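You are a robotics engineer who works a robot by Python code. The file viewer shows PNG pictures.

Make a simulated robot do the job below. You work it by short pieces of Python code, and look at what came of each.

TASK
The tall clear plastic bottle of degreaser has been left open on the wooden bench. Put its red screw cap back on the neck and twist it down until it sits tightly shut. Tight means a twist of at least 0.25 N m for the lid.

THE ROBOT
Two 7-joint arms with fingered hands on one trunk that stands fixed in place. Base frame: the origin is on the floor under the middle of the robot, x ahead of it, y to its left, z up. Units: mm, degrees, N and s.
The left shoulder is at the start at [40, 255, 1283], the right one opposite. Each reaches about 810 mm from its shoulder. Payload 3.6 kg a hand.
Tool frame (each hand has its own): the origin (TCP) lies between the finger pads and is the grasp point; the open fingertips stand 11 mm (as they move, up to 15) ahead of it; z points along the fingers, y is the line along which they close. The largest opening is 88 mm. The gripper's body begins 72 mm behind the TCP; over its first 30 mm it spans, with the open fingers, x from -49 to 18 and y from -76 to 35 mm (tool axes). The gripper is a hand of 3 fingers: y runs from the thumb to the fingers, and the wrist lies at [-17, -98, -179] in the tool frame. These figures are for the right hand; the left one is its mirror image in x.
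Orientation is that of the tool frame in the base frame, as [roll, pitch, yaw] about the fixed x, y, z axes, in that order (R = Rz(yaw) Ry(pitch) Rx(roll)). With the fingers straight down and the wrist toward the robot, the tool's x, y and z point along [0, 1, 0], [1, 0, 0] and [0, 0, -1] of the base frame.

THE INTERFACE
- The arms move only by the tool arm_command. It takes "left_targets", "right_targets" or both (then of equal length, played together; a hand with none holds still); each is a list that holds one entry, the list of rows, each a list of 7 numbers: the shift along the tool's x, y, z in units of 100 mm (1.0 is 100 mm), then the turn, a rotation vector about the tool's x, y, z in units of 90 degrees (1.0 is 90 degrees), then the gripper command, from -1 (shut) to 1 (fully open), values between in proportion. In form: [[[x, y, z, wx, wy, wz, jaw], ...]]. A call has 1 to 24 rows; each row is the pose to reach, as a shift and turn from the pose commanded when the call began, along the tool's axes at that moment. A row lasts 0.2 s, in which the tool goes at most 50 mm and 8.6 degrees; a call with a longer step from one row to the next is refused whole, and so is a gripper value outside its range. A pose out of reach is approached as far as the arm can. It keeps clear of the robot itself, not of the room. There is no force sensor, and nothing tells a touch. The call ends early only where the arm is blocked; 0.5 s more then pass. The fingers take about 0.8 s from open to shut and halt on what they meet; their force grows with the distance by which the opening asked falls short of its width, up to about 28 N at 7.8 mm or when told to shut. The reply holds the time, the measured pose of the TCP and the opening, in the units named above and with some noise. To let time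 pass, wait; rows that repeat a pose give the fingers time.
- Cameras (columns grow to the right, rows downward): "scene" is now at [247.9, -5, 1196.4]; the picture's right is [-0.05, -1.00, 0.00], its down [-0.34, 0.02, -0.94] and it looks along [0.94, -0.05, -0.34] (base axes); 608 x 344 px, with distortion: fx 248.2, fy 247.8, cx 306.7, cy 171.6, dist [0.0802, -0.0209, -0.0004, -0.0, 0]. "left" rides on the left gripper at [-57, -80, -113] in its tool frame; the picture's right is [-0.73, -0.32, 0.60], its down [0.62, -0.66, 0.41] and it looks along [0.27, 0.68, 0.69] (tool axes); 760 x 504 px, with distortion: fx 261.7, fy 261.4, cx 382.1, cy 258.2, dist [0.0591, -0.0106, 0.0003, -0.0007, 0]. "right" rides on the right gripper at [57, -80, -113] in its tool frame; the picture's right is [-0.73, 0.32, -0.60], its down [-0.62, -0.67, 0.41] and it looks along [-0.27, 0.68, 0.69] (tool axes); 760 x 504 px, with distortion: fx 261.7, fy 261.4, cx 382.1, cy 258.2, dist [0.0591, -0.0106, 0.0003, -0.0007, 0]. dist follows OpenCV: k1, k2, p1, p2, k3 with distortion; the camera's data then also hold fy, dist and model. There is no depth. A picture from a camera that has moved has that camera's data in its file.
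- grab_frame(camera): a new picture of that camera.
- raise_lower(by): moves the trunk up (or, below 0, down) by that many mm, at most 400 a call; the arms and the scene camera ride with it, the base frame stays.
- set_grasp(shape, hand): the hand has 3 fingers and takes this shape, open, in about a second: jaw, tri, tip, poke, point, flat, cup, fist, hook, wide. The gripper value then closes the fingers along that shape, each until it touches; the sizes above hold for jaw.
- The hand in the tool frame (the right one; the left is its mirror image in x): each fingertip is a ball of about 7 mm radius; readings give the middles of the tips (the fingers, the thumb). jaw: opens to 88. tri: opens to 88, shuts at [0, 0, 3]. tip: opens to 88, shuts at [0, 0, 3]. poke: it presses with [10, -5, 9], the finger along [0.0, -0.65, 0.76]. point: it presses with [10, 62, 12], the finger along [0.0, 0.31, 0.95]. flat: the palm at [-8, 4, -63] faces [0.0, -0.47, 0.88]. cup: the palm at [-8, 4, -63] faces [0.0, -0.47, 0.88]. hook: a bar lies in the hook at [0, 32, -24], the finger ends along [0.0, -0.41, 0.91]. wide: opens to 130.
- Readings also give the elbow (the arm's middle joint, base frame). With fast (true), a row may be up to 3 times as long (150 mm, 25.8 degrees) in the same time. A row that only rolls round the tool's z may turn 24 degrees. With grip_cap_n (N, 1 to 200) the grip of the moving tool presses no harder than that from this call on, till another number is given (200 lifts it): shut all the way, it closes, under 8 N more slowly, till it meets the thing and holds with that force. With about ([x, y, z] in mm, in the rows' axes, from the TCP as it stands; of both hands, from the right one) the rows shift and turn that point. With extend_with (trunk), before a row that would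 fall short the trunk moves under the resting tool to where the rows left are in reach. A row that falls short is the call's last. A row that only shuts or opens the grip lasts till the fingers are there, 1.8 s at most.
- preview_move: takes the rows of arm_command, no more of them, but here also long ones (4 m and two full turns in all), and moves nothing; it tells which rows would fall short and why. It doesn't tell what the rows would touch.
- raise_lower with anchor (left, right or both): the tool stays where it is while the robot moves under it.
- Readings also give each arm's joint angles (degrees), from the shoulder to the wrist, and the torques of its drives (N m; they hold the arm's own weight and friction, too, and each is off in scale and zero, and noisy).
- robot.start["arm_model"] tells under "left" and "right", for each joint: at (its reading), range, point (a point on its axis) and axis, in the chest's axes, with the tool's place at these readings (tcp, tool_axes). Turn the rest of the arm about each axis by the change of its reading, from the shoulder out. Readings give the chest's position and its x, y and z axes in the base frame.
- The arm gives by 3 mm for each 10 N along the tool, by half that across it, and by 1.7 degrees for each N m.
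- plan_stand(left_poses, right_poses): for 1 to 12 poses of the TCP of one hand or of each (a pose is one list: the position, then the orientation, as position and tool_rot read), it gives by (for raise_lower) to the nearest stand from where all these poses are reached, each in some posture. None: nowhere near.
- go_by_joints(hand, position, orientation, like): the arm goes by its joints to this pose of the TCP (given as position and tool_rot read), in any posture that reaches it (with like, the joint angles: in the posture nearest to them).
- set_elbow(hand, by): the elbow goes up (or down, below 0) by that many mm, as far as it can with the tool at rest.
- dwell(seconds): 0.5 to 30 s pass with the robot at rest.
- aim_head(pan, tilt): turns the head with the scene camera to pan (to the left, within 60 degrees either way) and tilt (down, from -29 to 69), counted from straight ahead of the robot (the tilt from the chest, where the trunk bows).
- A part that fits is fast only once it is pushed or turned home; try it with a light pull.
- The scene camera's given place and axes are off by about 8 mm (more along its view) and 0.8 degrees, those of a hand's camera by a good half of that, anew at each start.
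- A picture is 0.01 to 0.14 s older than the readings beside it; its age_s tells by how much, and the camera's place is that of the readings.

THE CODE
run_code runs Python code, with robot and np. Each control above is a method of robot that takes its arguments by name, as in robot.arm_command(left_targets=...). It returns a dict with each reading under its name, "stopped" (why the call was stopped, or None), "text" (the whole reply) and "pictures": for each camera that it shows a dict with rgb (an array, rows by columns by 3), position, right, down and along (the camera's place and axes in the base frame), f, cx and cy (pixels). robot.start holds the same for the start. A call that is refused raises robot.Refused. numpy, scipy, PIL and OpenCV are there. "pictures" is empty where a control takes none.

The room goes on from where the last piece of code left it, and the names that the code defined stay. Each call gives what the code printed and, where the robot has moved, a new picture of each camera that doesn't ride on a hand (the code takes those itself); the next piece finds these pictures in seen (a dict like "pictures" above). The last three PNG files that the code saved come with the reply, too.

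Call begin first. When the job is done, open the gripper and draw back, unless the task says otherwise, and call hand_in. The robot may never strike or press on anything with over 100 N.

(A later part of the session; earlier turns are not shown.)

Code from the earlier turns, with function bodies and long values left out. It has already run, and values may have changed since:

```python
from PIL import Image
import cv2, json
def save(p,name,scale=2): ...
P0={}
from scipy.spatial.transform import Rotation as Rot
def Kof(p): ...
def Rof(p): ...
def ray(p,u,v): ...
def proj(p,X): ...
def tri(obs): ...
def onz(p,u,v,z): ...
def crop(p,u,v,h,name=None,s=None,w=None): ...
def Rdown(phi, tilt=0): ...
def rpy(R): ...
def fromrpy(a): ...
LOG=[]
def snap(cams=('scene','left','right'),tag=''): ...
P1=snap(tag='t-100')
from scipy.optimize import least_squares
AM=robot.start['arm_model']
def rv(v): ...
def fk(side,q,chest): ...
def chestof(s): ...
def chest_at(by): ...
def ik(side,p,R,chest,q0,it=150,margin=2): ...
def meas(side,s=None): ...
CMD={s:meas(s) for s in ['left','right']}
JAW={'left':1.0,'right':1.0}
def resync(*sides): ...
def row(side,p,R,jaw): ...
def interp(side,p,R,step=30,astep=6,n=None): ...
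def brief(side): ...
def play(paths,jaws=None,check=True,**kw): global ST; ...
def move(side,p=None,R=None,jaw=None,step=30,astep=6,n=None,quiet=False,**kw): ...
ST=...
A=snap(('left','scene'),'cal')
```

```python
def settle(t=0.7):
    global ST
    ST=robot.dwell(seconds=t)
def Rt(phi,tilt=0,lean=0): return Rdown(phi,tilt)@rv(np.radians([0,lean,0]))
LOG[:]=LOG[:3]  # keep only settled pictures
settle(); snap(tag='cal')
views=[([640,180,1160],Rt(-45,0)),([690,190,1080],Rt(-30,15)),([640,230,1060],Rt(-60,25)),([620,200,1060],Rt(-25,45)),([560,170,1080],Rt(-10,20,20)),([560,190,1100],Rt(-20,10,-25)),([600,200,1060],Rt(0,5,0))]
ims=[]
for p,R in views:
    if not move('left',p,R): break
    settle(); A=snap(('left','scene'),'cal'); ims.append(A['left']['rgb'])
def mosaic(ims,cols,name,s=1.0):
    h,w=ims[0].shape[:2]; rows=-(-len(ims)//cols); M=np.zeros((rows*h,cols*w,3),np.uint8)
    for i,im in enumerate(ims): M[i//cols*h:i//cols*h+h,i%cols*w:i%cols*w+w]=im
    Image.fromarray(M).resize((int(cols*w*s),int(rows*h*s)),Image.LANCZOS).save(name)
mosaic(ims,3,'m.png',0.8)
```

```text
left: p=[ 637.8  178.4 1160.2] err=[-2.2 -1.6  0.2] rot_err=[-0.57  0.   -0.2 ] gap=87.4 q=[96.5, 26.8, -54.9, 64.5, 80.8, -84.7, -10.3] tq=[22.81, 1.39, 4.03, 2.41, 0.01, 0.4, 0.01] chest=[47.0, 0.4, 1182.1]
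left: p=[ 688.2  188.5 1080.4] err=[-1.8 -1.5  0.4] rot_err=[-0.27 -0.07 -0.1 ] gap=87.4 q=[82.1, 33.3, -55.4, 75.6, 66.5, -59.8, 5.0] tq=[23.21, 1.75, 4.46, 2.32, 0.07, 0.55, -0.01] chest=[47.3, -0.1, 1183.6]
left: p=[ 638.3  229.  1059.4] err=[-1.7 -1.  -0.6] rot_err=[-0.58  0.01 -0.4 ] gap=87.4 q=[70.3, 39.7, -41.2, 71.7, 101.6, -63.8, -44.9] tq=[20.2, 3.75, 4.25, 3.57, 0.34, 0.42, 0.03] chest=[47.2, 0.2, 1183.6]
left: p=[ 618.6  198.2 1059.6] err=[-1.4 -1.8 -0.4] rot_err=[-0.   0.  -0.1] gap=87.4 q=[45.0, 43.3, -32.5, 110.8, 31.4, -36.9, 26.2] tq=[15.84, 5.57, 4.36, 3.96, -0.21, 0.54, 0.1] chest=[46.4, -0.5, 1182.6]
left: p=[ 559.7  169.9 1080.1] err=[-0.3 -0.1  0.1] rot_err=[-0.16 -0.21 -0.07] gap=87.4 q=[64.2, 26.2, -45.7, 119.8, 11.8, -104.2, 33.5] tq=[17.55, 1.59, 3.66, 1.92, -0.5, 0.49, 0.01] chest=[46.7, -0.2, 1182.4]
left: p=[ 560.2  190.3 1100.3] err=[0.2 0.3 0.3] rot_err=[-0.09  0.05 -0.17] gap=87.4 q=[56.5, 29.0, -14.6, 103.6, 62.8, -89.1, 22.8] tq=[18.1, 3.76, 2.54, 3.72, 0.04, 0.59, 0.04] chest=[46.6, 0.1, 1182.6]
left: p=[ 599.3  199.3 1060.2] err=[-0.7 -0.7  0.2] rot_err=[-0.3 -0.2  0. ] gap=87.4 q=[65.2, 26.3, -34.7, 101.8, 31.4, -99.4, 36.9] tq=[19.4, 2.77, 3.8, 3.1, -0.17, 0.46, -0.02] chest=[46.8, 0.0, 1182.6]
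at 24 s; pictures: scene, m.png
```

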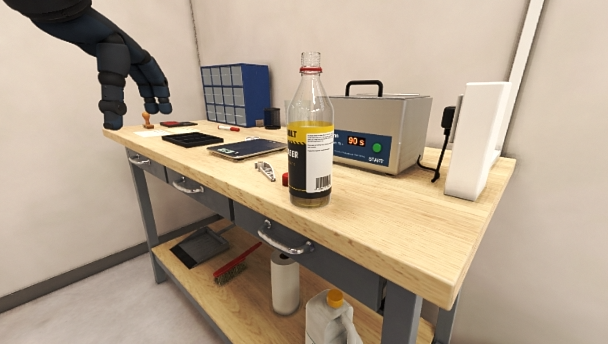

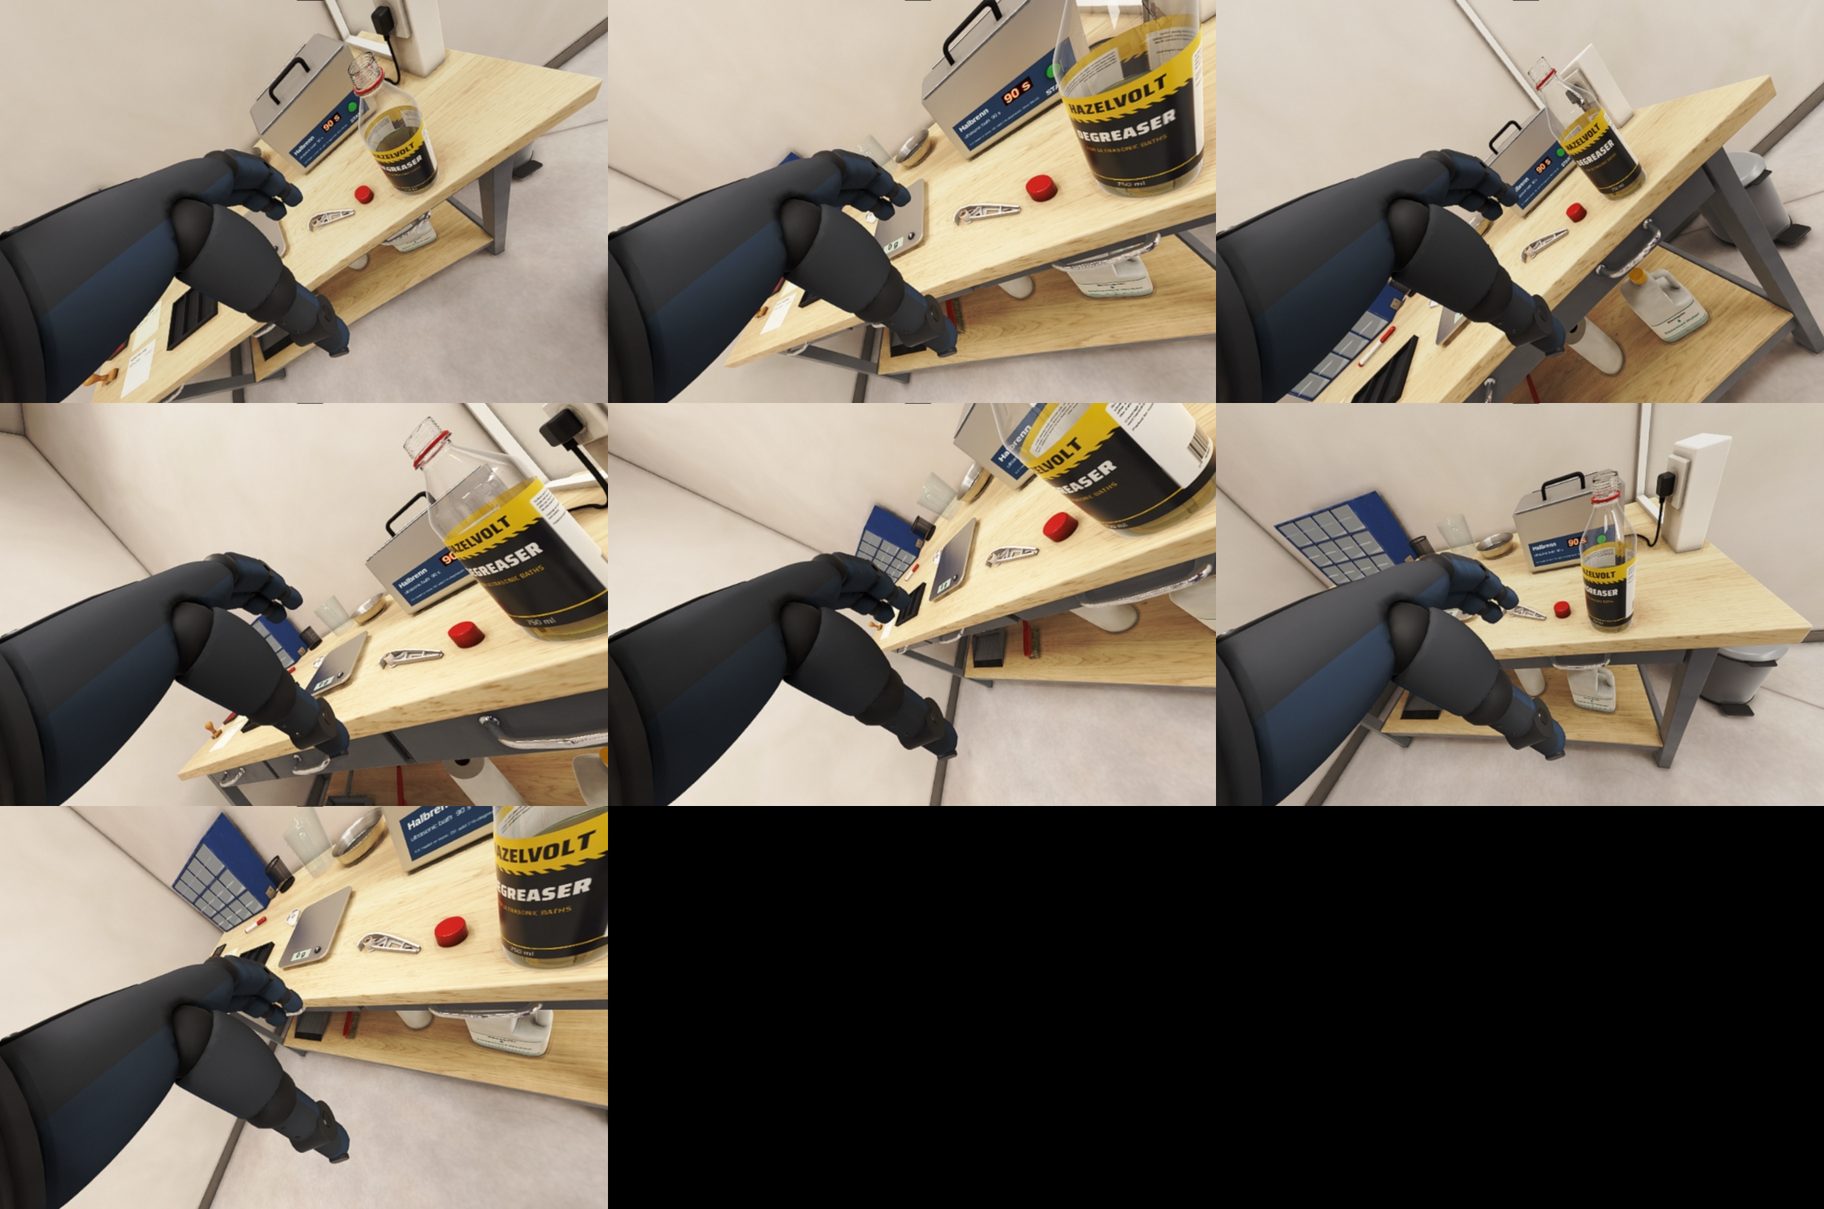

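```python
def Rside(psi,pitch=0):
    a=np.radians(psi); z=np.array([np.cos(a),np.sin(a),0]); x=np.array([0,0,1.]); return np.stack([x,np.cross(z,x),z],1)@rv(np.radians([0,-pitch,0]))
views=[([520,-200,1200],Rt(15,10)),([560,-220,1150],Rt(50,20)),([540,-200,1110],Rt(25,35,10)),([550,-190,1100],Rt(10,10,35)),([540,-190,1080],Rt(0,10,65)),([560,-170,1050],Rside(70))]
ims=[]
for p,R in views:
    if not move('right',p,R): break
    settle(); A=snap(('right','scene','left'),'cal'); ims.append(A['right']['rgb'])
mosaic(ims,3,'m.png',0.8)
print(ST['right_elbow'])
```

```text
right: p=[ 517.7 -198.6 1199.7] err=[-2.3  1.4 -0.3] rot_err=[ 0.12 -0.07 -0.2 ] gap=87.8 q=[107.1, 50.3, -66.6, 113.5, -106.5, 84.5, -132.4] tq=[12.68, -0.36, 5.02, -2.24, -0.35, -0.58, 0.25] chest=[48.5, -0.6, 1178.6]
PREVIEW: right hand would fall short: row 6, 7 (row 6: joint 7 at its end (1 is at the shoulder); short by 7.0 mm and 4.0 degrees; another posture of the arm reaches the last pose; with extend_with the robot looks for a place from which the rows are in reach)
right fingertips at the last pose, as now bent (base frame): [[583.0, -176.0, 1166.0], [598.0, -189.0, 1166.0], [529.0, -257.0, 1133.0]]
right: p=[ 517.7 -198.6 1199.8] err=[-2.3  1.4 -0.2] rot_err=[ 0.22 -0.05 -0.2 ] gap=87.8 q=[107.1, 50.3, -66.6, 113.5, -106.5, 84.5, -132.4] tq=[12.4, -0.29, 4.89, -2.33, -0.4, -0.66, 0.2] chest=[48.6, -0.6, 1178.6]
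[277.7, -476.8, 1227.8]
at 27 s; pictures: scene, m.png
```

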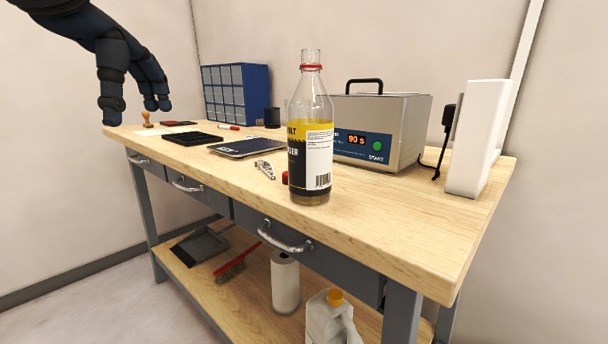

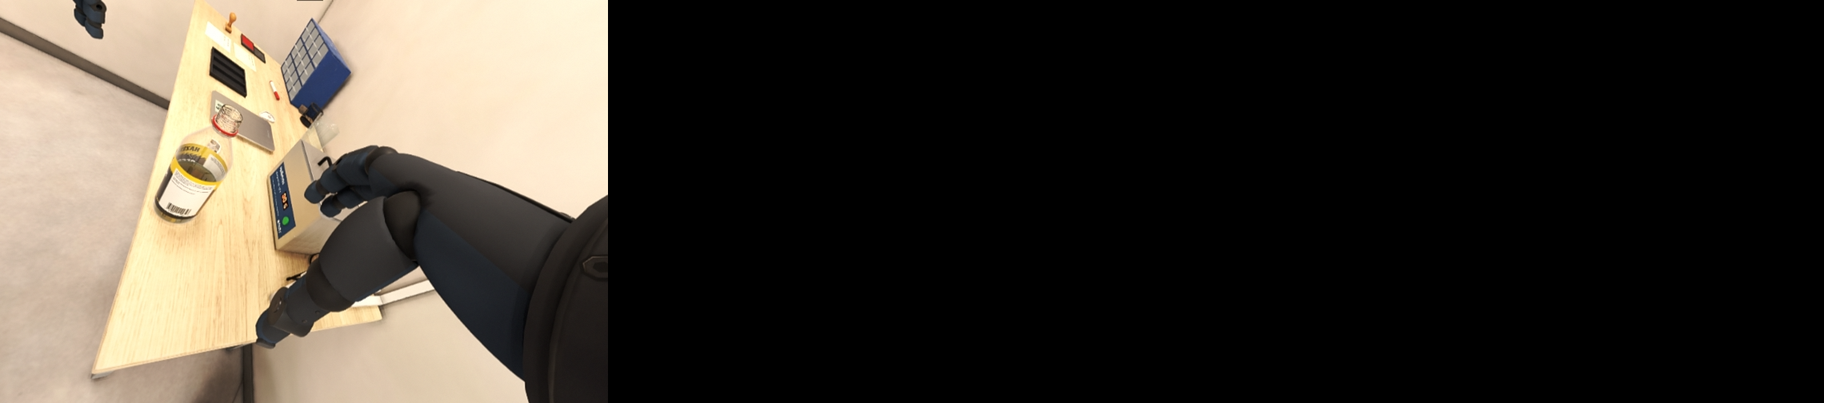

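```python
rng=np.random.default_rng(0)
def iksols(side,p,R,chest,n=25):
    rg=np.array(AM[side]['range']);out=[]
    for k in range(n):
        q0=rg[:,0]+(rg[:,1]-rg[:,0])*(0.2+0.6*rng.random(7))
        q,e=ik(side,np.array(p,float),R,chest,q0,it=60)
        if e<0.5: out.append((q,fk(side,q,chest)[2][3]))
    return out
for psi in [50,75]:
    print('psi',psi)
    for q,el in sorted(iksols('right',[660,-30,1010],Rside(psi),chest_at(-100)),key=lambda a:a[1][2]): print(np.round(q),np.round(el))
t=robot.preview_move(right_targets=[[row('right',np.array([560,-170,1050.]),Rside(70),1)]]);print(t['text'])
```

```text
psi 50
[ 28. -13. -13.  87. -11. -22.  93.] [ 201. -176.  914.]
[ 33.  -1. -27.  87. 153.  27. -54.] [ 224. -236.  916.]
[ 35.   3. -32.  87. -31. -29. 135.] [ 233. -254.  921.]
[ 27. -21.  -5.  87.   2. -21.  70.] [ 192. -141.  922.]
[ 27. -21.  -5.  87.   2. -21.  70.] [ 192. -141.  922.]
[ 27. -21.  -5.  87.   2. -21.  70.] [ 192. -141.  922.]
[ 27. -21.  -5.  87.   2. -21.  70.] [ 192. -141.  922.]
[ 27. -21.  -5.  87.   2. -21.  70.] [ 192. -141.  922.]
[ 27. -21.  -5.  87.   2. -21.  70.] [ 192. -141.  922.]
[ 27. -21.  -5.  87.   2. -21.  70.] [ 192. -141.  922.]
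[ 47.  16. -54.  87. -36. -39. 163.] [ 275. -316.  962.]
[ 51.  18. -60.  87. 145.  42. -11.] [ 286. -327.  976.]
[  69.   23.  -86.   87.  -31.  -53. -170.] [ 327. -350. 1047.]
[  71.   23.  -90.   87.  -31.  -54. -167.] [ 332. -351. 1057.]
[ 76.  23. -97.  87. 151.  56.  18.] [ 341. -350. 1077.]
[  81.   22. -104.   87.  -27.  -59. -157.] [ 349. -346. 1098.]
[  94.   17. -123.   87.  -20.  -64. -142.] [ 367. -321. 1155.]
[  94.   16. -124.   87.  -20.  -65. -141.] [ 367. -320. 1157.]
psi 75
[  36.   -8.   -4.   79. -122.   37. -148.] [ 239. -209.  929.]
[ 36. -16.   6.  79.  54. -44.  25.] [ 235. -172.  936.]
[ 36. -17.   8.  79.  53. -45.  24.] [ 235. -167.  938.]
[  36.  -17.    8.   79. -127.   45. -156.] [ 235. -166.  938.]
[ 40.   8. -25.  79.  62. -21.  50.] [ 255. -284.  939.]
[ 36. -19.  10.  79.  52. -46.  22.] [ 235. -158.  941.]
[  40.    9.  -27.   79. -118.   20. -128.] [ 257. -290.  941.]
[ 37. -21.  13.  79.  51. -48.  21.] [ 235. -150.  944.]
[  37.  -21.   13.   79. -129.   48. -160.] [ 235. -149.  945.]
[  45.   16.  -40.   79. -125.   12. -110.] [ 271. -324.  961.]
[ 46.  17. -42.  79.  52. -10.  76.] [ 274. -329.  965.]
[ 47.  18. -43.  79.  50. -10.  79.] [ 276. -332.  968.]
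[  48.   19.  -45.   79. -133.    9.  -97.] [ 278. -336.  971.]
[  51.   21.  -51.   79. -152.    6.  -73.] [ 284. -347.  983.]
[  52.   22.  -53.   79. -162.    6.  -61.] [ 287. -350.  987.]
[  52.   22.  -53.   79. -162.    6.  -61.] [ 287. -350.  987.]
[ 52.  22. -54.  79.  14.  -6. 123.] [ 288. -351.  989.]
[ 54.  24. -58.  79. -10.  -6. 150.] [ 292. -358.  998.]
[ 56.  25. -60.  79. -23.  -6. 166.] [ 295. -361. 1004.]
[ 56.  25. -61.  79. -26.  -6. 169.] [ 296. -362. 1005.]
[  79.   28.  -99.   79.  -62.  -24. -128.] [ 336. -378. 1094.]
every row is in reach
right fingertips at the last pose, as now bent (base frame): [[608.0, -185.0, 1062.0], [608.0, -185.0, 1042.0], [512.0, -152.0, 1051.0]]
at 27 s; pictures: scene
```

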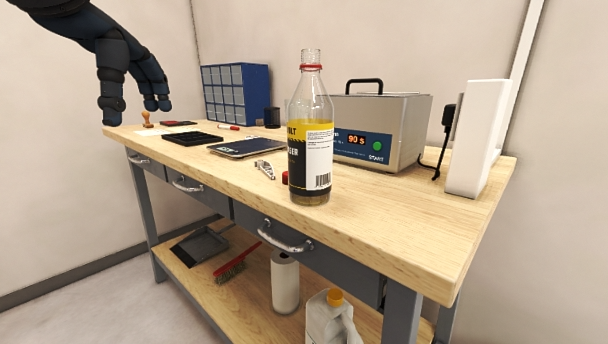

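```python
views=[([530,-190,1130],Rt(0,20,10)),([540,-190,1110],Rt(0,10,35)),([540,-190,1090],Rt(5,10,65)),([560,-175,1060],Rside(95)),([545,-175,1060],Rside(100,-20)),([540,-175,1060],Rside(75,25))]
ims=[]
for p,R in views:
    if not move('right',p,R): break
    settle(); A=snap(('right','scene','left'),'cal'); ims.append(A['right']['rgb']); print(ST['right_elbow'])
mosaic(ims,3,'m.png',0.8)
```

```text
right: p=[ 529.9 -190.8 1131.3] err=[-0.1 -0.8  1.3] rot_err=[ 0.1   0.09 -0.04] gap=87.8 q=[94.7, 54.8, -70.1, 126.6, -130.8, 77.1, -106.3] tq=[11.4, 0.24, 4.84, -1.29, -0.6, -0.43, 0.27] chest=[48.5, -0.7, 1178.6]
[265.8, -494.1, 1179.3]
right: p=[ 540.1 -188.1 1109.7] err=[ 0.1  1.9 -0.3] rot_err=[-0.19 -0.07 -0.16] gap=87.8 q=[84.6, 61.7, -64.9, 118.3, -112.4, 52.8, -110.1] tq=[11.09, 1.82, 5.55, -0.94, -0.29, -0.73, 0.23] chest=[48.5, -0.8, 1178.6]
[230.8, -515.2, 1154.1]
right: p=[ 538.3 -191.5 1091.9] err=[-1.7 -1.5  1.9] rot_err=[0.2  0.07 0.13] gap=87.8 q=[63.2, 64.6, -55.9, 108.6, -67.7, 24.7, -148.6] tq=[10.87, 4.21, 5.98, -0.15, 0.17, -0.78, 0.17] chest=[48.4, -0.9, 1178.6]
[202.7, -525.6, 1103.6]
right: p=[ 558.8 -175.  1061.8] err=[-1.2  0.   1.8] rot_err=[0.19 0.06 0.  ] gap=87.8 q=[42.2, 48.8, -36.4, 96.6, -48.2, 30.7, -161.1] tq=[11.47, 5.36, 5.14, 1.49, 0.36, -0.39, 0.13] chest=[48.5, -0.8, 1178.7]
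[211.2, -478.0, 1012.6]
right: p=[ 543.9 -175.7 1061.4] err=[-1.1 -0.7  1.4] rot_err=[ 0.02 -0.1   0.08] gap=87.8 q=[29.0, 31.6, -16.6, 91.6, -45.4, 44.2, -163.5] tq=[11.03, 4.35, 3.37, 3.15, 0.47, -0.32, 0.12] chest=[48.5, -0.6, 1178.5]
[194.6, -411.8, 936.0]
right: p=[ 539.6 -175.  1061.9] err=[-0.4  0.   1.9] rot_err=[ 0.03 -0.27 -0.04] gap=87.8 q=[48.6, 59.4, -42.8, 122.1, -132.4, 37.2, -80.2] tq=[10.51, 4.89, 5.34, 0.54, -0.28, -0.82, 0.17] chest=[48.3, -0.6, 1178.5]
[199.6, -507.6, 1060.4]
at 42 s; pictures: scene, m.png
```

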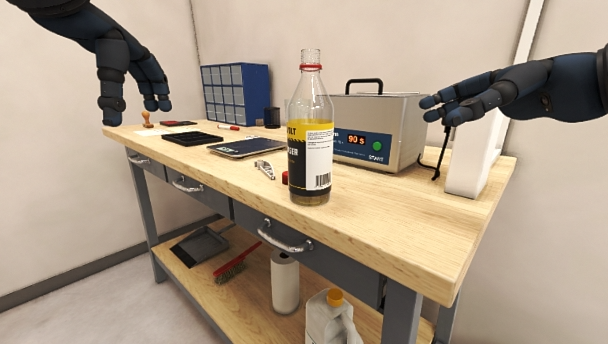

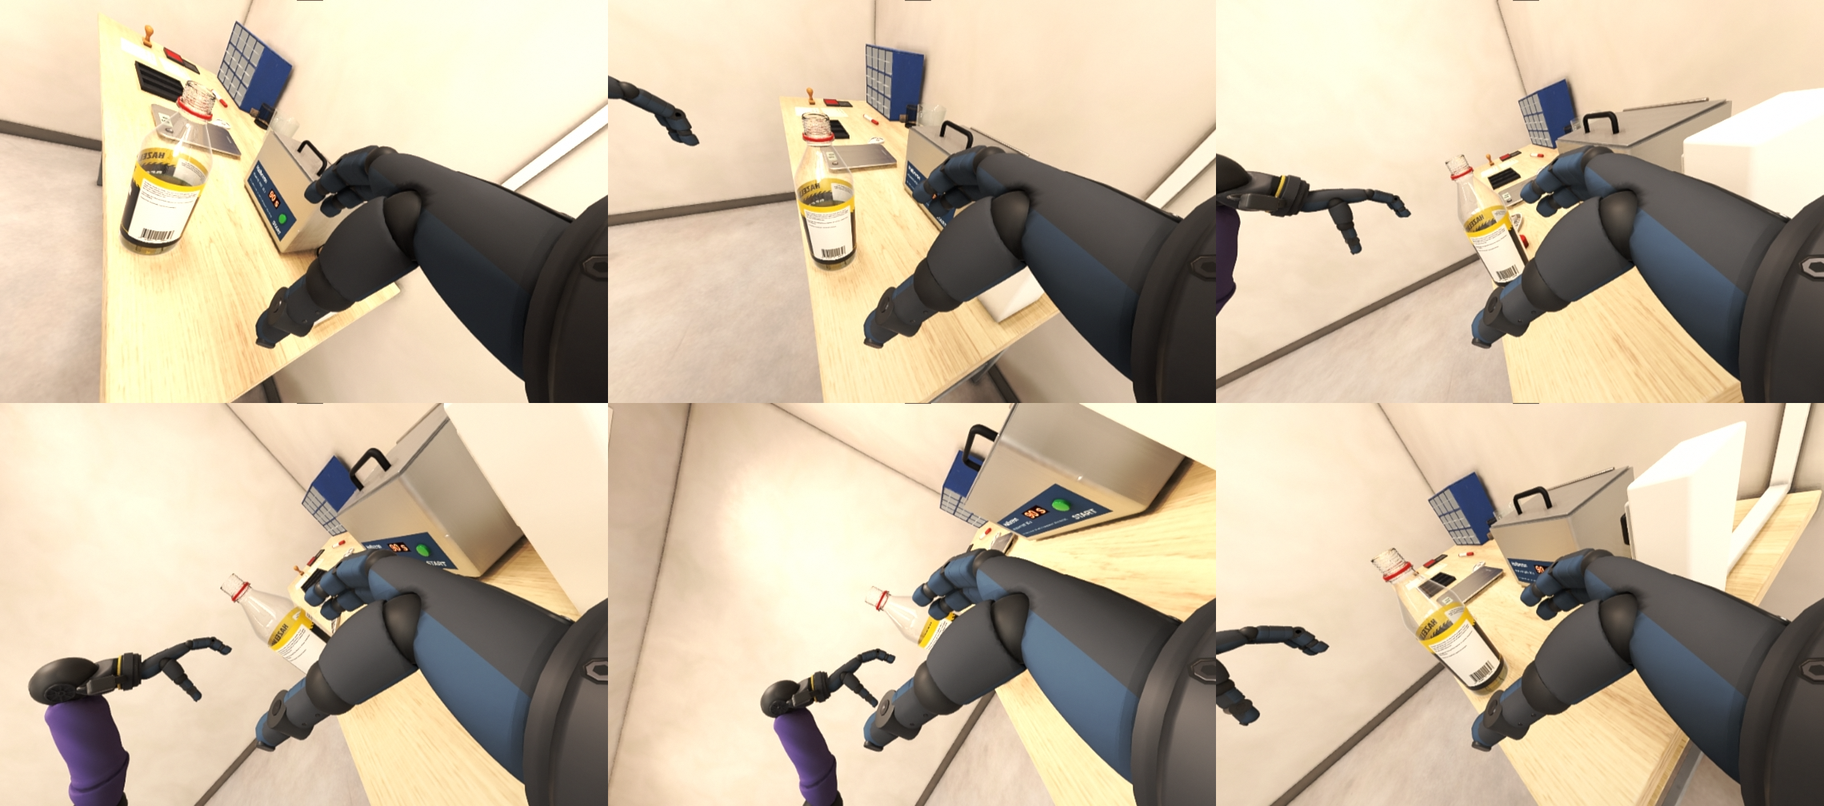

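```python
import itertools
from scipy.sparse import lil_matrix
# unique views
VW=[]
for p in LOG:
    if not any(q['cam']==p['cam'] and np.linalg.norm(q['position']-p['position'])<8 and np.linalg.norm(q['along']-p['along'])<0.03 for q in VW): VW.append(p)
print([(p['id'],p['cam']) for p in VW])
hm=np.full((504,760),255,np.uint8)
poly=np.array([[0,280],[170,212],[255,184],[300,180],[345,200],[385,240],[365,285],[345,290],[380,360],[410,362],[445,420],[438,450],[405,452],[350,425],[225,355],[215,400],[85,504],[0,504]])
cv2.fillPoly(hm,[poly],0); hm=cv2.erode(hm,np.ones((9,9),np.uint8)); hm[:6]=0
masks={'left':hm,'right':hm[:,::-1].copy(),'scene':np.full((344,608),255,np.uint8)}
sift=cv2.SIFT_create(nfeatures=3000,contrastThreshold=0.02)
def feats(p):
    g=cv2.cvtColor(p['rgb'],cv2.COLOR_RGB2GRAY); g=cv2.resize(g,None,fx=2,fy=2,interpolation=cv2.INTER_CUBIC)
    k,d=sift.detectAndCompute(g,cv2.resize(masks[p['cam']],None,fx=2,fy=2,interpolation=cv2.INTER_NEAREST))
    uv=(np.array([x.pt for x in k])-0.25+0.5)/2-0.5
    d=np.sqrt(d/(d.sum(1,keepdims=True)+1e-6))
    n=cv2.undistortPoints(uv[:,None],Kof(p),np.array(p['dist'],float))[:,0]
    return uv,d.astype(np.float32),np.c_[n,np.ones(len(n))]
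FE=[feats(p) for p in VW]
bf=cv2.BFMatcher()
PM=[]
for i,j in itertools.combinations(range(len(VW)),2):
    b=VW[j]['position']-VW[i]['position']
    if np.linalg.norm(b)<25: continue
    m=[a for a,c in bf.knnMatch(FE[i][1],FE[j][1],k=2) if a.distance<0.75*c.distance]
    if not m: continue
    qi=np.array([a.queryIdx for a in m]);qj=np.array([a.trainIdx for a in m])
    di=FE[i][2][qi]@Rof(VW[i]).T;dj=FE[j][2][qj]@Rof(VW[j]).T
    di/=np.linalg.norm(di,axis=1,keepdims=True);dj/=np.linalg.norm(dj,axis=1,keepdims=True)
    c=(di*dj).sum(1); ti=(di@b-c*(dj@b))/(1-c*c+1e-12); tj=(c*(di@b)-dj@b)/(1-c*c+1e-12)
    gap=np.linalg.norm(VW[i]['position']+di*ti[:,None]-VW[j]['position']-dj*tj[:,None],axis=1)
    ok=(ti>100)&(tj>100)&(ti<2000)&(gap<8+0.02*ti)
    PM+= [(i,a,j,c_) for a,c_ in zip(qi[ok],qj[ok])]
PM=np.array(PM);print(len(PM))
from collections import Counter
print(Counter((VW[a]['cam'],VW[c]['cam']) for a,_,c,_ in PM))
cams=['scene','left','right']
def corrected(p,x):
    k=cams.index(p['cam']); t,w=x[6*k:6*k+3],x[6*k+3:6*k+6]; R=Rof(p); U,_,Vt=np.linalg.svd(R);R=U@Vt
    return p['position']+R@t, R@rv(np.radians(w))
ni=np.array([FE[a][2][b] for a,b,_,_ in PM]);nj=np.array([FE[c][2][d] for _,_,c,d in PM])
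def res(x,prior=True):
    C=[corrected(p,x) for p in VW]; O=np.array([c[0] for c in C]);RR=np.array([c[1] for c in C])
    di=np.einsum('nij,nj->ni',RR[PM[:,0]],ni);dj=np.einsum('nij,nj->ni',RR[PM[:,2]],nj);b=O[PM[:,2]]-O[PM[:,0]]
    e=(np.cross(di,dj)*b).sum(1)
    gi=np.einsum('nji,nj->ni',RR[PM[:,0]],np.cross(dj,b))[:,:2];gj=np.einsum('nji,nj->ni',RR[PM[:,2]],np.cross(b,di))[:,:2]
    r=260*e/np.sqrt((gi**2).sum(1)+(gj**2).sum(1))
    return np.r_[r,x/np.tile([6,6,6,.6,.6,.6],3)*0.5] if prior else r
x=np.zeros(18);print(np.median(np.abs(res(x,False))))
for fs in [3,1,0.4]:
    sol=least_squares(res,x,loss='cauchy',f_scale=fs);x=sol.x;print(np.median(np.abs(res(x,False))));print(x.reshape(3,6))
XC=x.copy()
r=np.abs(res(x,False))
for a in cams:
  for b in cams:
    s=np.array([VW[i]['cam']==a and VW[j]['cam']==b for i,_,j,_ in PM])
    if s.any(): print(a,b,s.sum(),np.median(r[s]))
```

```text
[(0, 'scene'), (1, 'left'), (2, 'right'), (3, 'scene'), (4, 'left'), (5, 'right'), (6, 'left'), (8, 'left'), (10, 'left'), (12, 'left'), (14, 'left'), (16, 'left'), (18, 'left'), (20, 'right'), (23, 'right'), (26, 'right'), (29, 'right'), (32, 'right'), (35, 'right'), (38, 'right')]
7431
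Counter({('left', 'left'): 2919, ('right', 'right'): 2232, ('left', 'right'): 778, ('scene', 'left'): 594, ('scene', 'right'): 368, ('scene', 'scene'): 267, ('right', 'left'): 258, ('left', 'scene'): 12, ('right', 'scene'): 3})
0.6909702352038235
0.39439075627454434
[[ -2.3    0.49 -15.28   1.17   0.37   0.01]
 [  6.28  -1.8    2.66  -0.13  -0.18   0.05]
 [ -0.05   2.93   0.22  -0.05   0.1    0.03]]
0.3760698586231369
[[ -2.84   0.06 -16.74   1.19   0.39   0.01]
 [  6.58  -2.43   2.99  -0.18  -0.19   0.09]
 [  0.3    2.87   0.73  -0.05   0.05   0.04]]
0.3697384883184127
[[ -2.5   -0.27 -17.07   1.17   0.38   0.03]
 [  6.77  -3.12   3.07  -0.24  -0.19   0.12]
 [  0.52   2.9    0.94  -0.06   0.03   0.06]]
scene scene 267 0.1731323920806219
scene left 594 0.32646979541067556
scene right 368 0.36601783568893587
left scene 12 0.4085201182761324
left left 2919 0.35196809146251734
left right 778 0.6286311951539837
right scene 3 0.6941171078626638
right left 258 0.6121276029482752
right right 2232 0.3654118812611577
at 42 s; pictures: none, as the robot has not moved
```

```python
NV=len(VW)
def res2(y,prior=True):
    x=y[:18];dv=y[18:18+6*NV].reshape(NV,6);kk=y[18+6*NV:].reshape(3,3)
    C=[corrected(p,x) for p in VW]; O=np.array([c[0] for c in C])+dv[:,:3];RR=np.array([rv(np.radians(dv[k,3:]))@c[1] for k,c in enumerate(C)])
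    ci=np.array([cams.index(p['cam']) for p in VW])
    def adj(n,v):
        k=kk[ci[v]]; n=n.copy(); n[:,:2]=(n[:,:2]-k[:,1:]/260)/(1+k[:,:1]/260); return n
    di=np.einsum('nij,nj->ni',RR[PM[:,0]],adj(ni,PM[:,0]));dj=np.einsum('nij,nj->ni',RR[PM[:,2]],adj(nj,PM[:,2]));b=O[PM[:,2]]-O[PM[:,0]]
    e=(np.cross(di,dj)*b).sum(1)
    gi=np.einsum('nji,nj->ni',RR[PM[:,0]],np.cross(dj,b))[:,:2];gj=np.einsum('nji,nj->ni',RR[PM[:,2]],np.cross(b,di))[:,:2]
    r=260*e/np.sqrt((gi**2).sum(1)+(gj**2).sum(1))
    if not prior: return r
    r=np.sign(r)*np.sqrt(0.25*np.log1p(r*r/0.25))
    return np.r_[r,x/np.tile([6,6,6,.6,.6,.6],3)*0.6,(dv/[.5,.5,.5,.1,.1,.1]).ravel()*0.6,kk.ravel()/1.5*0.6]
y=np.r_[XC,np.zeros(6*NV+9)]
sol=least_squares(res2,y,max_nfev=25);y=sol.x
print(np.median(np.abs(res2(y,False))));print(y[:18].reshape(3,6));print(y[-9:].reshape(3,3))
for p,d in zip(VW,y[18:-9].reshape(NV,6)): print(p['id'],p['cam'],d)
YC=y.copy()
```

```text
0.20786658201367528
[[ -2.1    0.44 -17.77   1.02   0.36  -0.12]
 [  4.65  -2.11   2.4   -0.1   -0.12  -0.02]
 [  0.93   2.23  -0.45  -0.06   0.05  -0.11]]
[[ 0.43  0.24  1.04]
 [ 0.53 -0.03 -0.55]
 [ 0.64 -0.17  0.02]]
0 scene [ 0.14  0.1  -0.11 -0.   -0.01 -0.01]
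1 left [ 0.24  0.21 -0.24  0.03  0.01 -0.03]
2 right [ 0.12  0.26 -0.04 -0.02  0.01 -0.03]
3 scene [-0.25 -0.08  0.15 -0.01 -0.02  0.  ]
4 left [ 0.62 -0.19  0.2   0.06  0.07 -0.01]
5 right [ 0.82 -0.47  0.13 -0.01  0.08 -0.02]
6 left [-0.49  0.33  0.04 -0.02  0.04  0.07]
8 left [ 0.25 -0.37 -0.34 -0.05 -0.04  0.01]
10 left [ 0.05 -0.04 -0.45  0.08  0.05 -0.03]
12 left [ 0.12  0.43 -0.23  0.05 -0.12  0.07]
14 left [-0.05  0.13  0.25  0.03  0.04 -0.01]
16 left [-0.52 -0.13  0.59 -0.07 -0.06  0.05]
18 left [ 0.02 -0.14  0.4  -0.06  0.    0.  ]
20 right [-1.4   0.28  0.03  0.06 -0.01  0.07]
23 right [ 0.18 -0.09 -0.05  0.08 -0.01 -0.01]
26 right [ 0.69 -0.35 -0.52 -0.   -0.03 -0.02]
29 right [-1.04  0.03  0.71 -0.01  0.03 -0.01]
32 right [ 0.06 -0.82  0.17 -0.1   0.   -0.02]
35 right [-0.05  0.65 -0.29 -0.05 -0.04  0.08]
38 right [ 0.49  0.26 -0.39  0.02 -0.1  -0.05]
at 42 s; pictures: none, as the robot has not moved
```

```python
def cal(p):
    if p.get('cal'): return p
    q=dict(p); o,R=corrected(p,YC[:18]); k=YC[-9:].reshape(3,3)[cams.index(p['cam'])]
    for n,v in enumerate(VW):
        if v['id']==p['id']:
            d=YC[18+6*n:24+6*n]; o=o+d[:3]; R=rv(np.radians(d[3:]))@R
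    q['position']=o;q['right'],q['down'],q['along']=R.T
    q['f']=p['f']*(1+k[0]/260);q['fy']=p['fy']*(1+k[0]/260);q['cx']=p['cx']+k[1];q['cy']=p['cy']+k[2];q['cal']=True
    return q
def redness(rgb):
    f=rgb.astype(float); return (f[...,0]-np.maximum(f[...,1],f[...,2]))/(f[...,0]+10)
def circ(c,r,n=48,R=np.eye(3)):
    a=np.linspace(0,2*np.pi,n,endpoint=False); return np.array(c,float)+np.c_[r*np.cos(a),r*np.sin(a),0*a]@R.T
from skimage import measure
```

```text
Traceback (most recent call last):
  File "code14", line 15, in <module>
    from skimage import measure
ModuleNotFoundError: No module named 'skimage'
at 42 s; pictures: none, as the robot has not moved
```

```python
def redcontour(p,X,rad,thr=0.5,s=4):
    u,v=proj(p,X)[0]; d=(np.array(X)-p['position'])@p['along']; h=int(rad*270/d*1.5)+4
    u0,v0=max(0,int(u-h)),max(0,int(v-h)); sub=p['rgb'][v0:int(v+h),u0:int(u+h)]
    if sub.size==0: return None
    f=cv2.resize(sub,None,fx=s,fy=s,interpolation=cv2.INTER_CUBIC); m=(redness(f)>thr).astype(np.uint8)
    cs,_=cv2.findContours(m,cv2.RETR_EXTERNAL,cv2.CHAIN_APPROX_NONE)
    if not cs: return None
    c=max(cs,key=cv2.contourArea)[:,0].astype(float); return (c+0.5)/s-0.5+[u0,v0]
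DIRS=np.c_[np.cos(np.linspace(0,2*np.pi,24,endpoint=False)),np.sin(np.linspace(0,2*np.pi,24,endpoint=False))]
def cylpts(c,r,h,R=np.eye(3)): return np.r_[circ(c,r,72,R),circ(np.array(c)-R[:,2]*h,r,72,R)]
def fitcyl(obs,x0):
    def f(x):
        return np.concatenate([(proj(p,cylpts(x[:3],x[3],x[4]))@DIRS.T).max(0)-(c@DIRS.T).max(0) for p,c in obs])
    s=least_squares(f,x0,loss='soft_l1',f_scale=0.5); return s.x,np.round(f(s.x).reshape(len(obs),-1).std(1),2)
CV=[cal(p) for p in VW]
obs=[(p,redcontour(p,[750,5,900],25)) for p in CV if p['cam']=='left']
capx,e=fitcyl(obs,[750,5,910,17,20]);print('cap top centre, r, h',capx,e)
obs=[]
for p in CV:
    u,v=proj(p,[660,-30,1110])[0]
    if 30<u<p['rgb'].shape[1]-30 and 30<v<p['rgb'].shape[0]-30:
        c=redcontour(p,[660,-30,1110],25,0.4)
        if c is not None: obs.append((p,c))
ringx,e=fitcyl(obs,[660,-30,1112,18,4]);print('ring',ringx,e,[p['id'] for p,_ in obs])
def overlay(p,X,h,curves,size=450):
    u,v=proj(p,X)[0]; s=size/(2*h); M=np.array([[s,0,size/2-s*u],[0,s,size/2-s*v]])
    im=cv2.warpAffine(p['rgb'],M,(size,size),flags=cv2.INTER_CUBIC)
    for cu in curves:
        for a in proj(p,cu): 
            b=M@np.r_[a,1]
            if abs(b).max()<5000: cv2.circle(im,(int(round(b[0])),int(round(b[1]))),1,(0,255,0),-1)
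    cv2.putText(im,f"{p['id']} {p['cam']}",(5,20),0,0.6,(0,0,255),2); return im
def upright(p,X,half,curves=(),size=450,col=(0,255,0)):
    # virtual pinhole view aimed at X, base z up; half = half width in mm at X
    X=np.array(X,float);a=X-p['position'];d=np.linalg.norm(a);a/=d;r=np.cross(a,[0,0,1.]);r/=np.linalg.norm(r);dn=np.cross(a,r)
    g=(np.arange(size)-size/2+.5)*2*half/size;GX,GY=np.meshgrid(g,g)
    uv=proj(p,X+GX.reshape(-1,1)*r+GY.reshape(-1,1)*dn).reshape(size,size,2).astype(np.float32)
    im=cv2.remap(p['rgb'],uv[...,0],uv[...,1],cv2.INTER_CUBIC)
    for cu in curves:
        w=np.atleast_2d(cu)-p['position'];w=w*(d/(w@a))[:,None]
        for b in np.c_[w@r,w@dn]*size/(2*half)+size/2-.5: cv2.circle(im,(int(round(b[0])),int(round(b[1]))),1,col,-1)
    cv2.putText(im,f"{p['id']} {p['cam']}",(5,20),0,0.6,(0,0,255),2); return im
B=ringx[:2]
ids=[3,8,12,14,23,26,32,38]
cv=[circ([*B,ringx[2]],ringx[3],24),circ([*B,1133],14,24)]
mosaic([upright(cal(LOG[i]),[*B,1115],35,cv) for i in ids],4,'m.png')
mosaic([upright(cal(LOG[i]),capx[:3]-[0,0,8],35,[circ(capx[:3],capx[3],24),circ(capx[:3]-[0,0,capx[4]],capx[3],24)]) for i in [8,12,14,18]],4,'m2.png')
zb=capx[2]-capx[4]
mosaic([upright(cal(LOG[i]),[*B,1010],140,[circ([*B,z],37,36) for z in [zb,zb+50,zb+100,zb+150]],600) for i in [3,8,26]],3,'m3.png')
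```

```text
cap top centre, r, h [741.26   6.86 920.48  15.7   20.11] [0.12 0.12 0.11 0.17 0.15 0.25 0.24 0.19 0.23]
ring [ 653.22  -29.72 1120.68   16.44    2.65] [0.28 2.47 2.55 0.34 1.3  2.08 1.48 0.69 1.29 0.74 1.37 1.54 1.18 0.48 0.54 0.49 0.4 ] [0, 1, 2, 3, 4, 5, 6, 10, 12, 16, 20, 23, 26, 29, 32, 35, 38]
at 42 s; pictures: m.png, m2.png, m3.png
```

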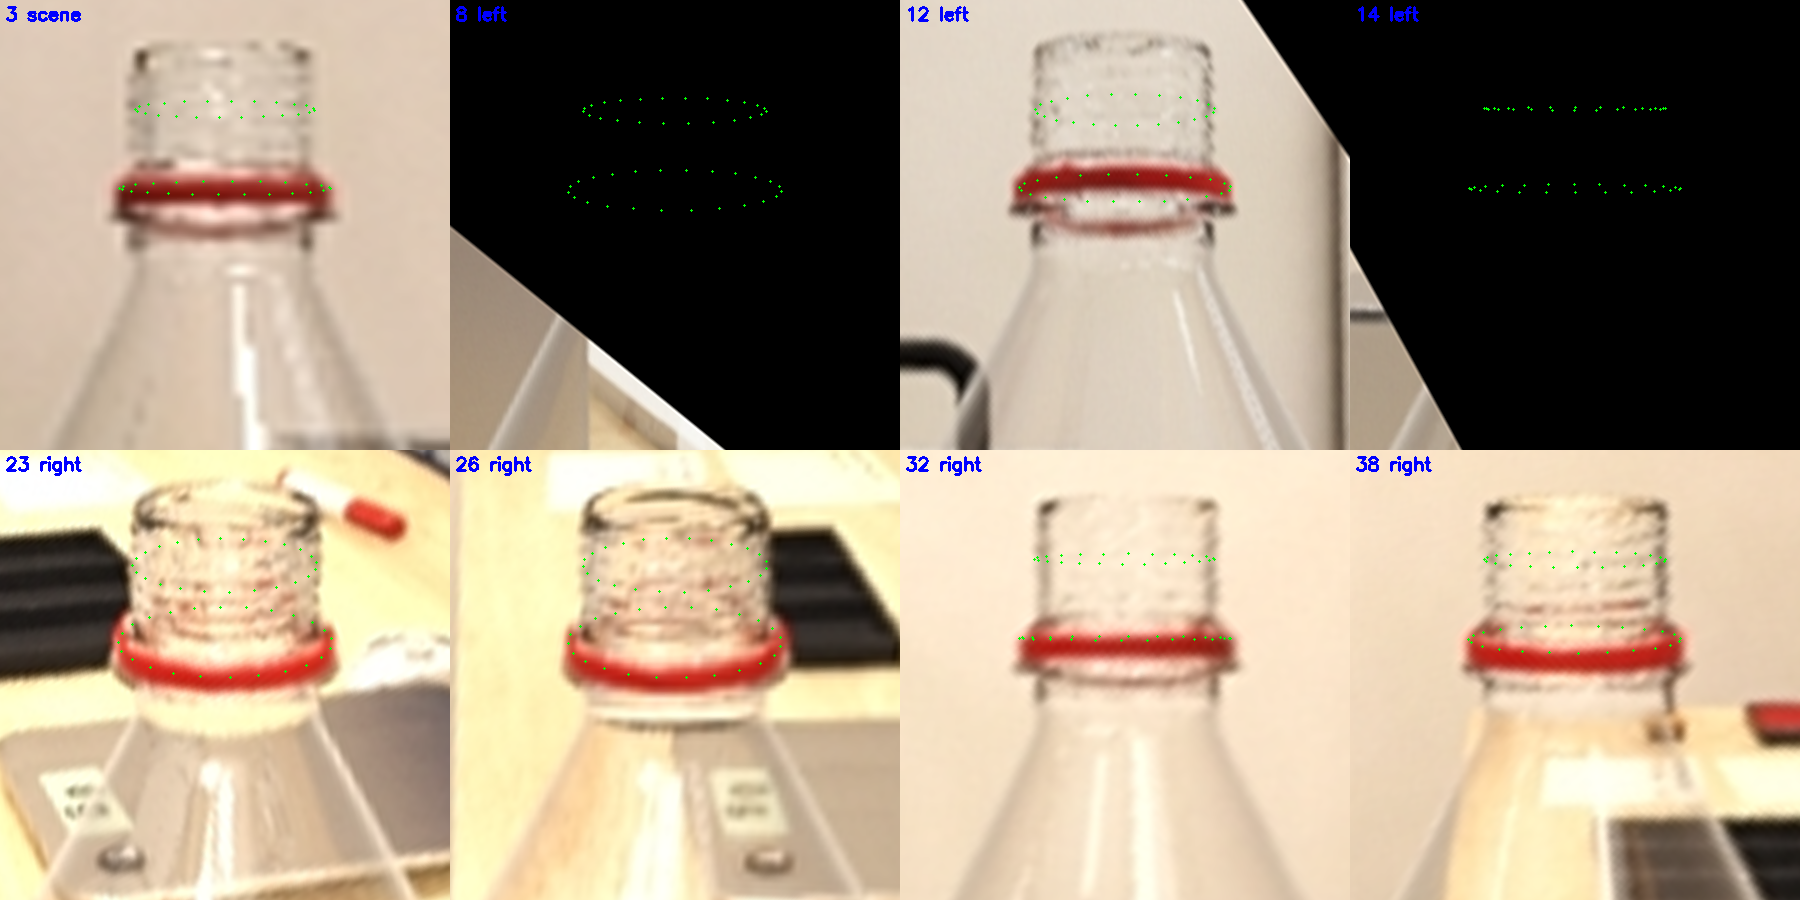

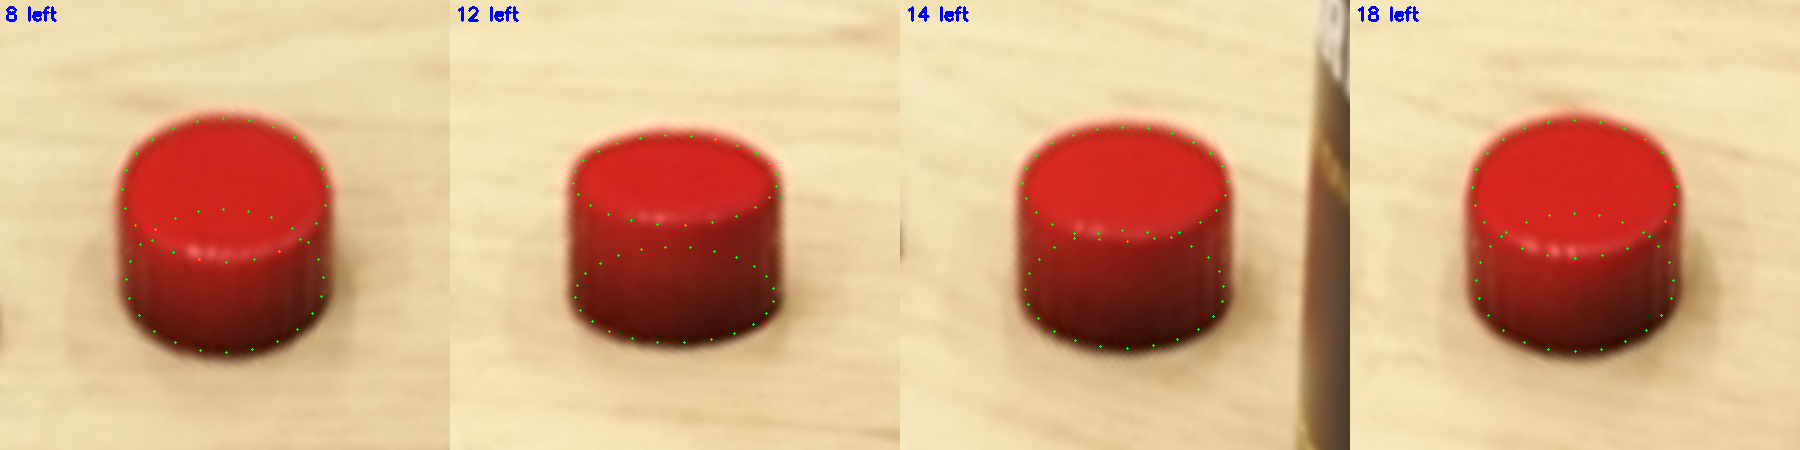

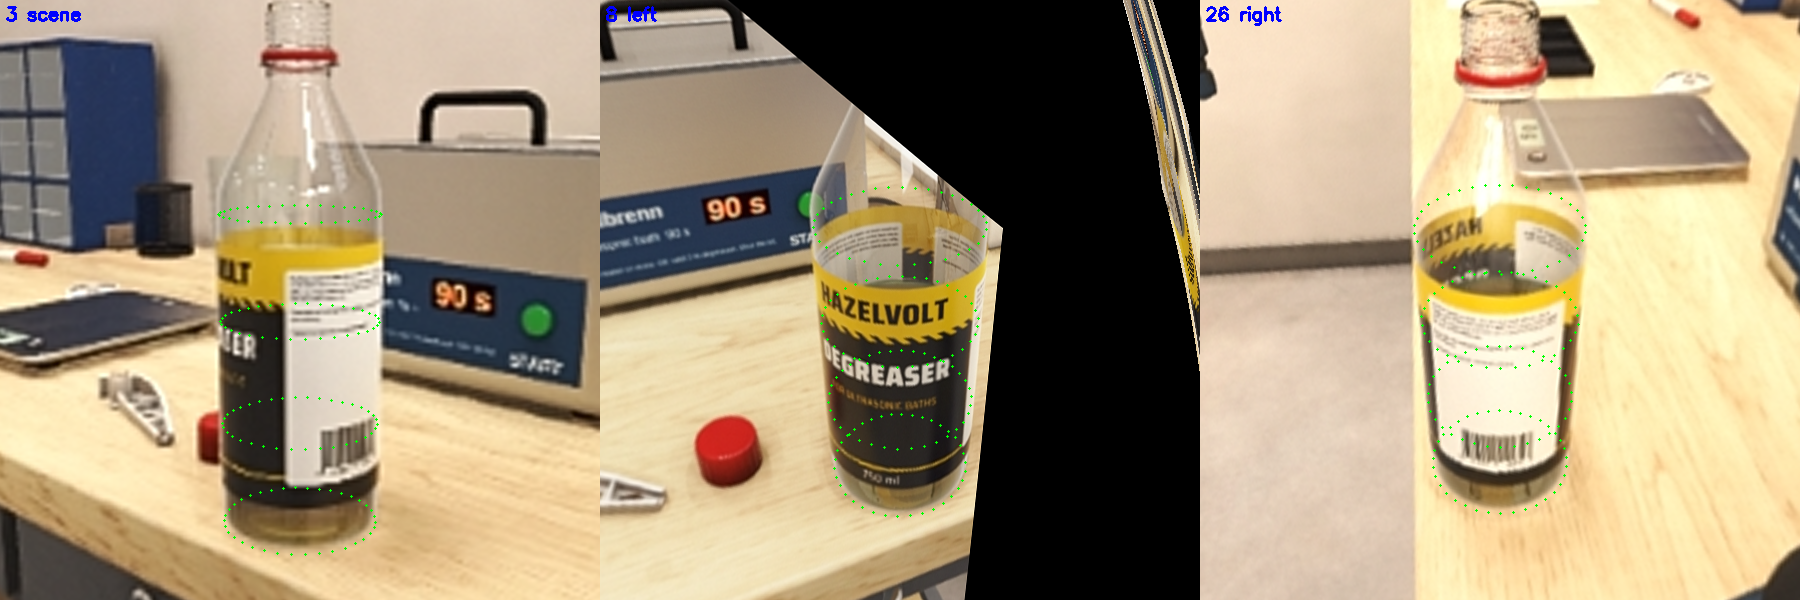

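```python
B0=np.array([653.2,-29.7]); CAP=np.array([741.3,6.9]); ZB=900.
pL,RL=meas('left')
camL=pL+RL@np.array([-57,-80,-113]);wr=pL+RL@np.array([17,-98,-179])
mosaic([upright(cal(LOG[i]),pL+RL@np.array([0,-40,-100]),170,[camL,wr,pL],700) for i in [29,32]],2,'m.png')
for by in [-250,-300,-350]:
  for tilt,lean in [(0,0),(5,0),(5,-12),(5,12)]:
    out=[]
    for phi in range(-70,-9,10):
        R=Rt(phi,tilt,lean);p=np.r_[CAP,913.]
        q,e=ik('left',p,R,chest_at(by),ST['left_joint angles'],it=60)
        c=p+R@[-57,-80,-113]
        out.append(f"{phi}:e{e:.0f}/j4 {q[3]:.0f}/cl {np.linalg.norm(c[:2]-B0)-38.5:.0f}")
    print(by,tilt,lean,' | '.join(out))
```

```text
-250 0 0 -70:e39/j4 20/cl 54 | -60:e27/j4 19/cl 39 | -50:e16/j4 20/cl 23 | -40:e5/j4 16/cl 7 | -30:e0/j4 22/cl -10 | -20:e0/j4 29/cl -26 | -10:e0/j4 30/cl -33
-250 5 0 -70:e30/j4 22/cl 63 | -60:e18/j4 19/cl 47 | -50:e2/j4 11/cl 31 | -40:e0/j4 31/cl 15 | -30:e0/j4 39/cl -2 | -20:e0/j4 43/cl -18 | -10:e0/j4 44/cl -28
-250 5 -12 -70:e58/j4 19/cl 75 | -60:e41/j4 19/cl 61 | -50:e24/j4 19/cl 47 | -40:e7/j4 17/cl 31 | -30:e0/j4 31/cl 16 | -20:e0/j4 42/cl -0 | -10:e0/j4 48/cl -17
-250 5 12 -70:e3/j4 9/cl 55 | -60:e0/j4 30/cl 39 | -50:e0/j4 39/cl 22 | -40:e0/j4 43/cl 6 | -30:e0/j4 44/cl -8 | -20:e0/j4 42/cl -15 | -10:e0/j4 37/cl -9
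-300 0 0 -70:e35/j4 20/cl 54 | -60:e23/j4 19/cl 39 | -50:e12/j4 19/cl 23 | -40:e1/j4 11/cl 7 | -30:e0/j4 28/cl -10 | -20:e0/j4 33/cl -26 | -10:e0/j4 34/cl -33
-300 5 0 -70:e25/j4 23/cl 63 | -60:e13/j4 19/cl 47 | -50:e0/j4 20/cl 31 | -40:e0/j4 36/cl 15 | -30:e0/j4 43/cl -2 | -20:e0/j4 46/cl -18 | -10:e0/j4 46/cl -28
-300 5 -12 -70:e52/j4 19/cl 75 | -60:e35/j4 19/cl 61 | -50:e18/j4 19/cl 47 | -40:e1/j4 11/cl 31 | -30:e0/j4 36/cl 16 | -20:e0/j4 46/cl -0 | -10:e0/j4 51/cl -17
-300 5 12 -70:e0/j4 17/cl 55 | -60:e0/j4 35/cl 39 | -50:e0/j4 43/cl 22 | -40:e0/j4 46/cl 6 | -30:e0/j4 47/cl -8 | -20:e0/j4 45/cl -15 | -10:e0/j4 40/cl -9
-350 0 0 -70:e34/j4 21/cl 54 | -60:e22/j4 19/cl 39 | -50:e11/j4 19/cl 23 | -40:e1/j4 11/cl 7 | -30:e0/j4 27/cl -10 | -20:e0/j4 32/cl -26 | -10:e0/j4 34/cl -33
-350 5 0 -70:e24/j4 23/cl 63 | -60:e12/j4 19/cl 47 | -50:e0/j4 22/cl 31 | -40:e0/j4 36/cl 15 | -30:e0/j4 43/cl -2 | -20:e0/j4 46/cl -18 | -10:e0/j4 46/cl -28
-350 5 -12 -70:e49/j4 19/cl 75 | -60:e32/j4 19/cl 61 | -50:e16/j4 19/cl 47 | -40:e0/j4 15/cl 31 | -30:e0/j4 37/cl 16 | -20:e0/j4 46/cl -0 | -10:e0/j4 51/cl -17
-350 5 12 -70:e0/j4 19/cl 55 | -60:e0/j4 36/cl 39 | -50:e0/j4 43/cl 22 | -40:e0/j4 46/cl 6 | -30:e0/j4 47/cl -8 | -20:e0/j4 45/cl -15 | -10:e0/j4 40/cl -9
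at 42 s; pictures: m.png
```

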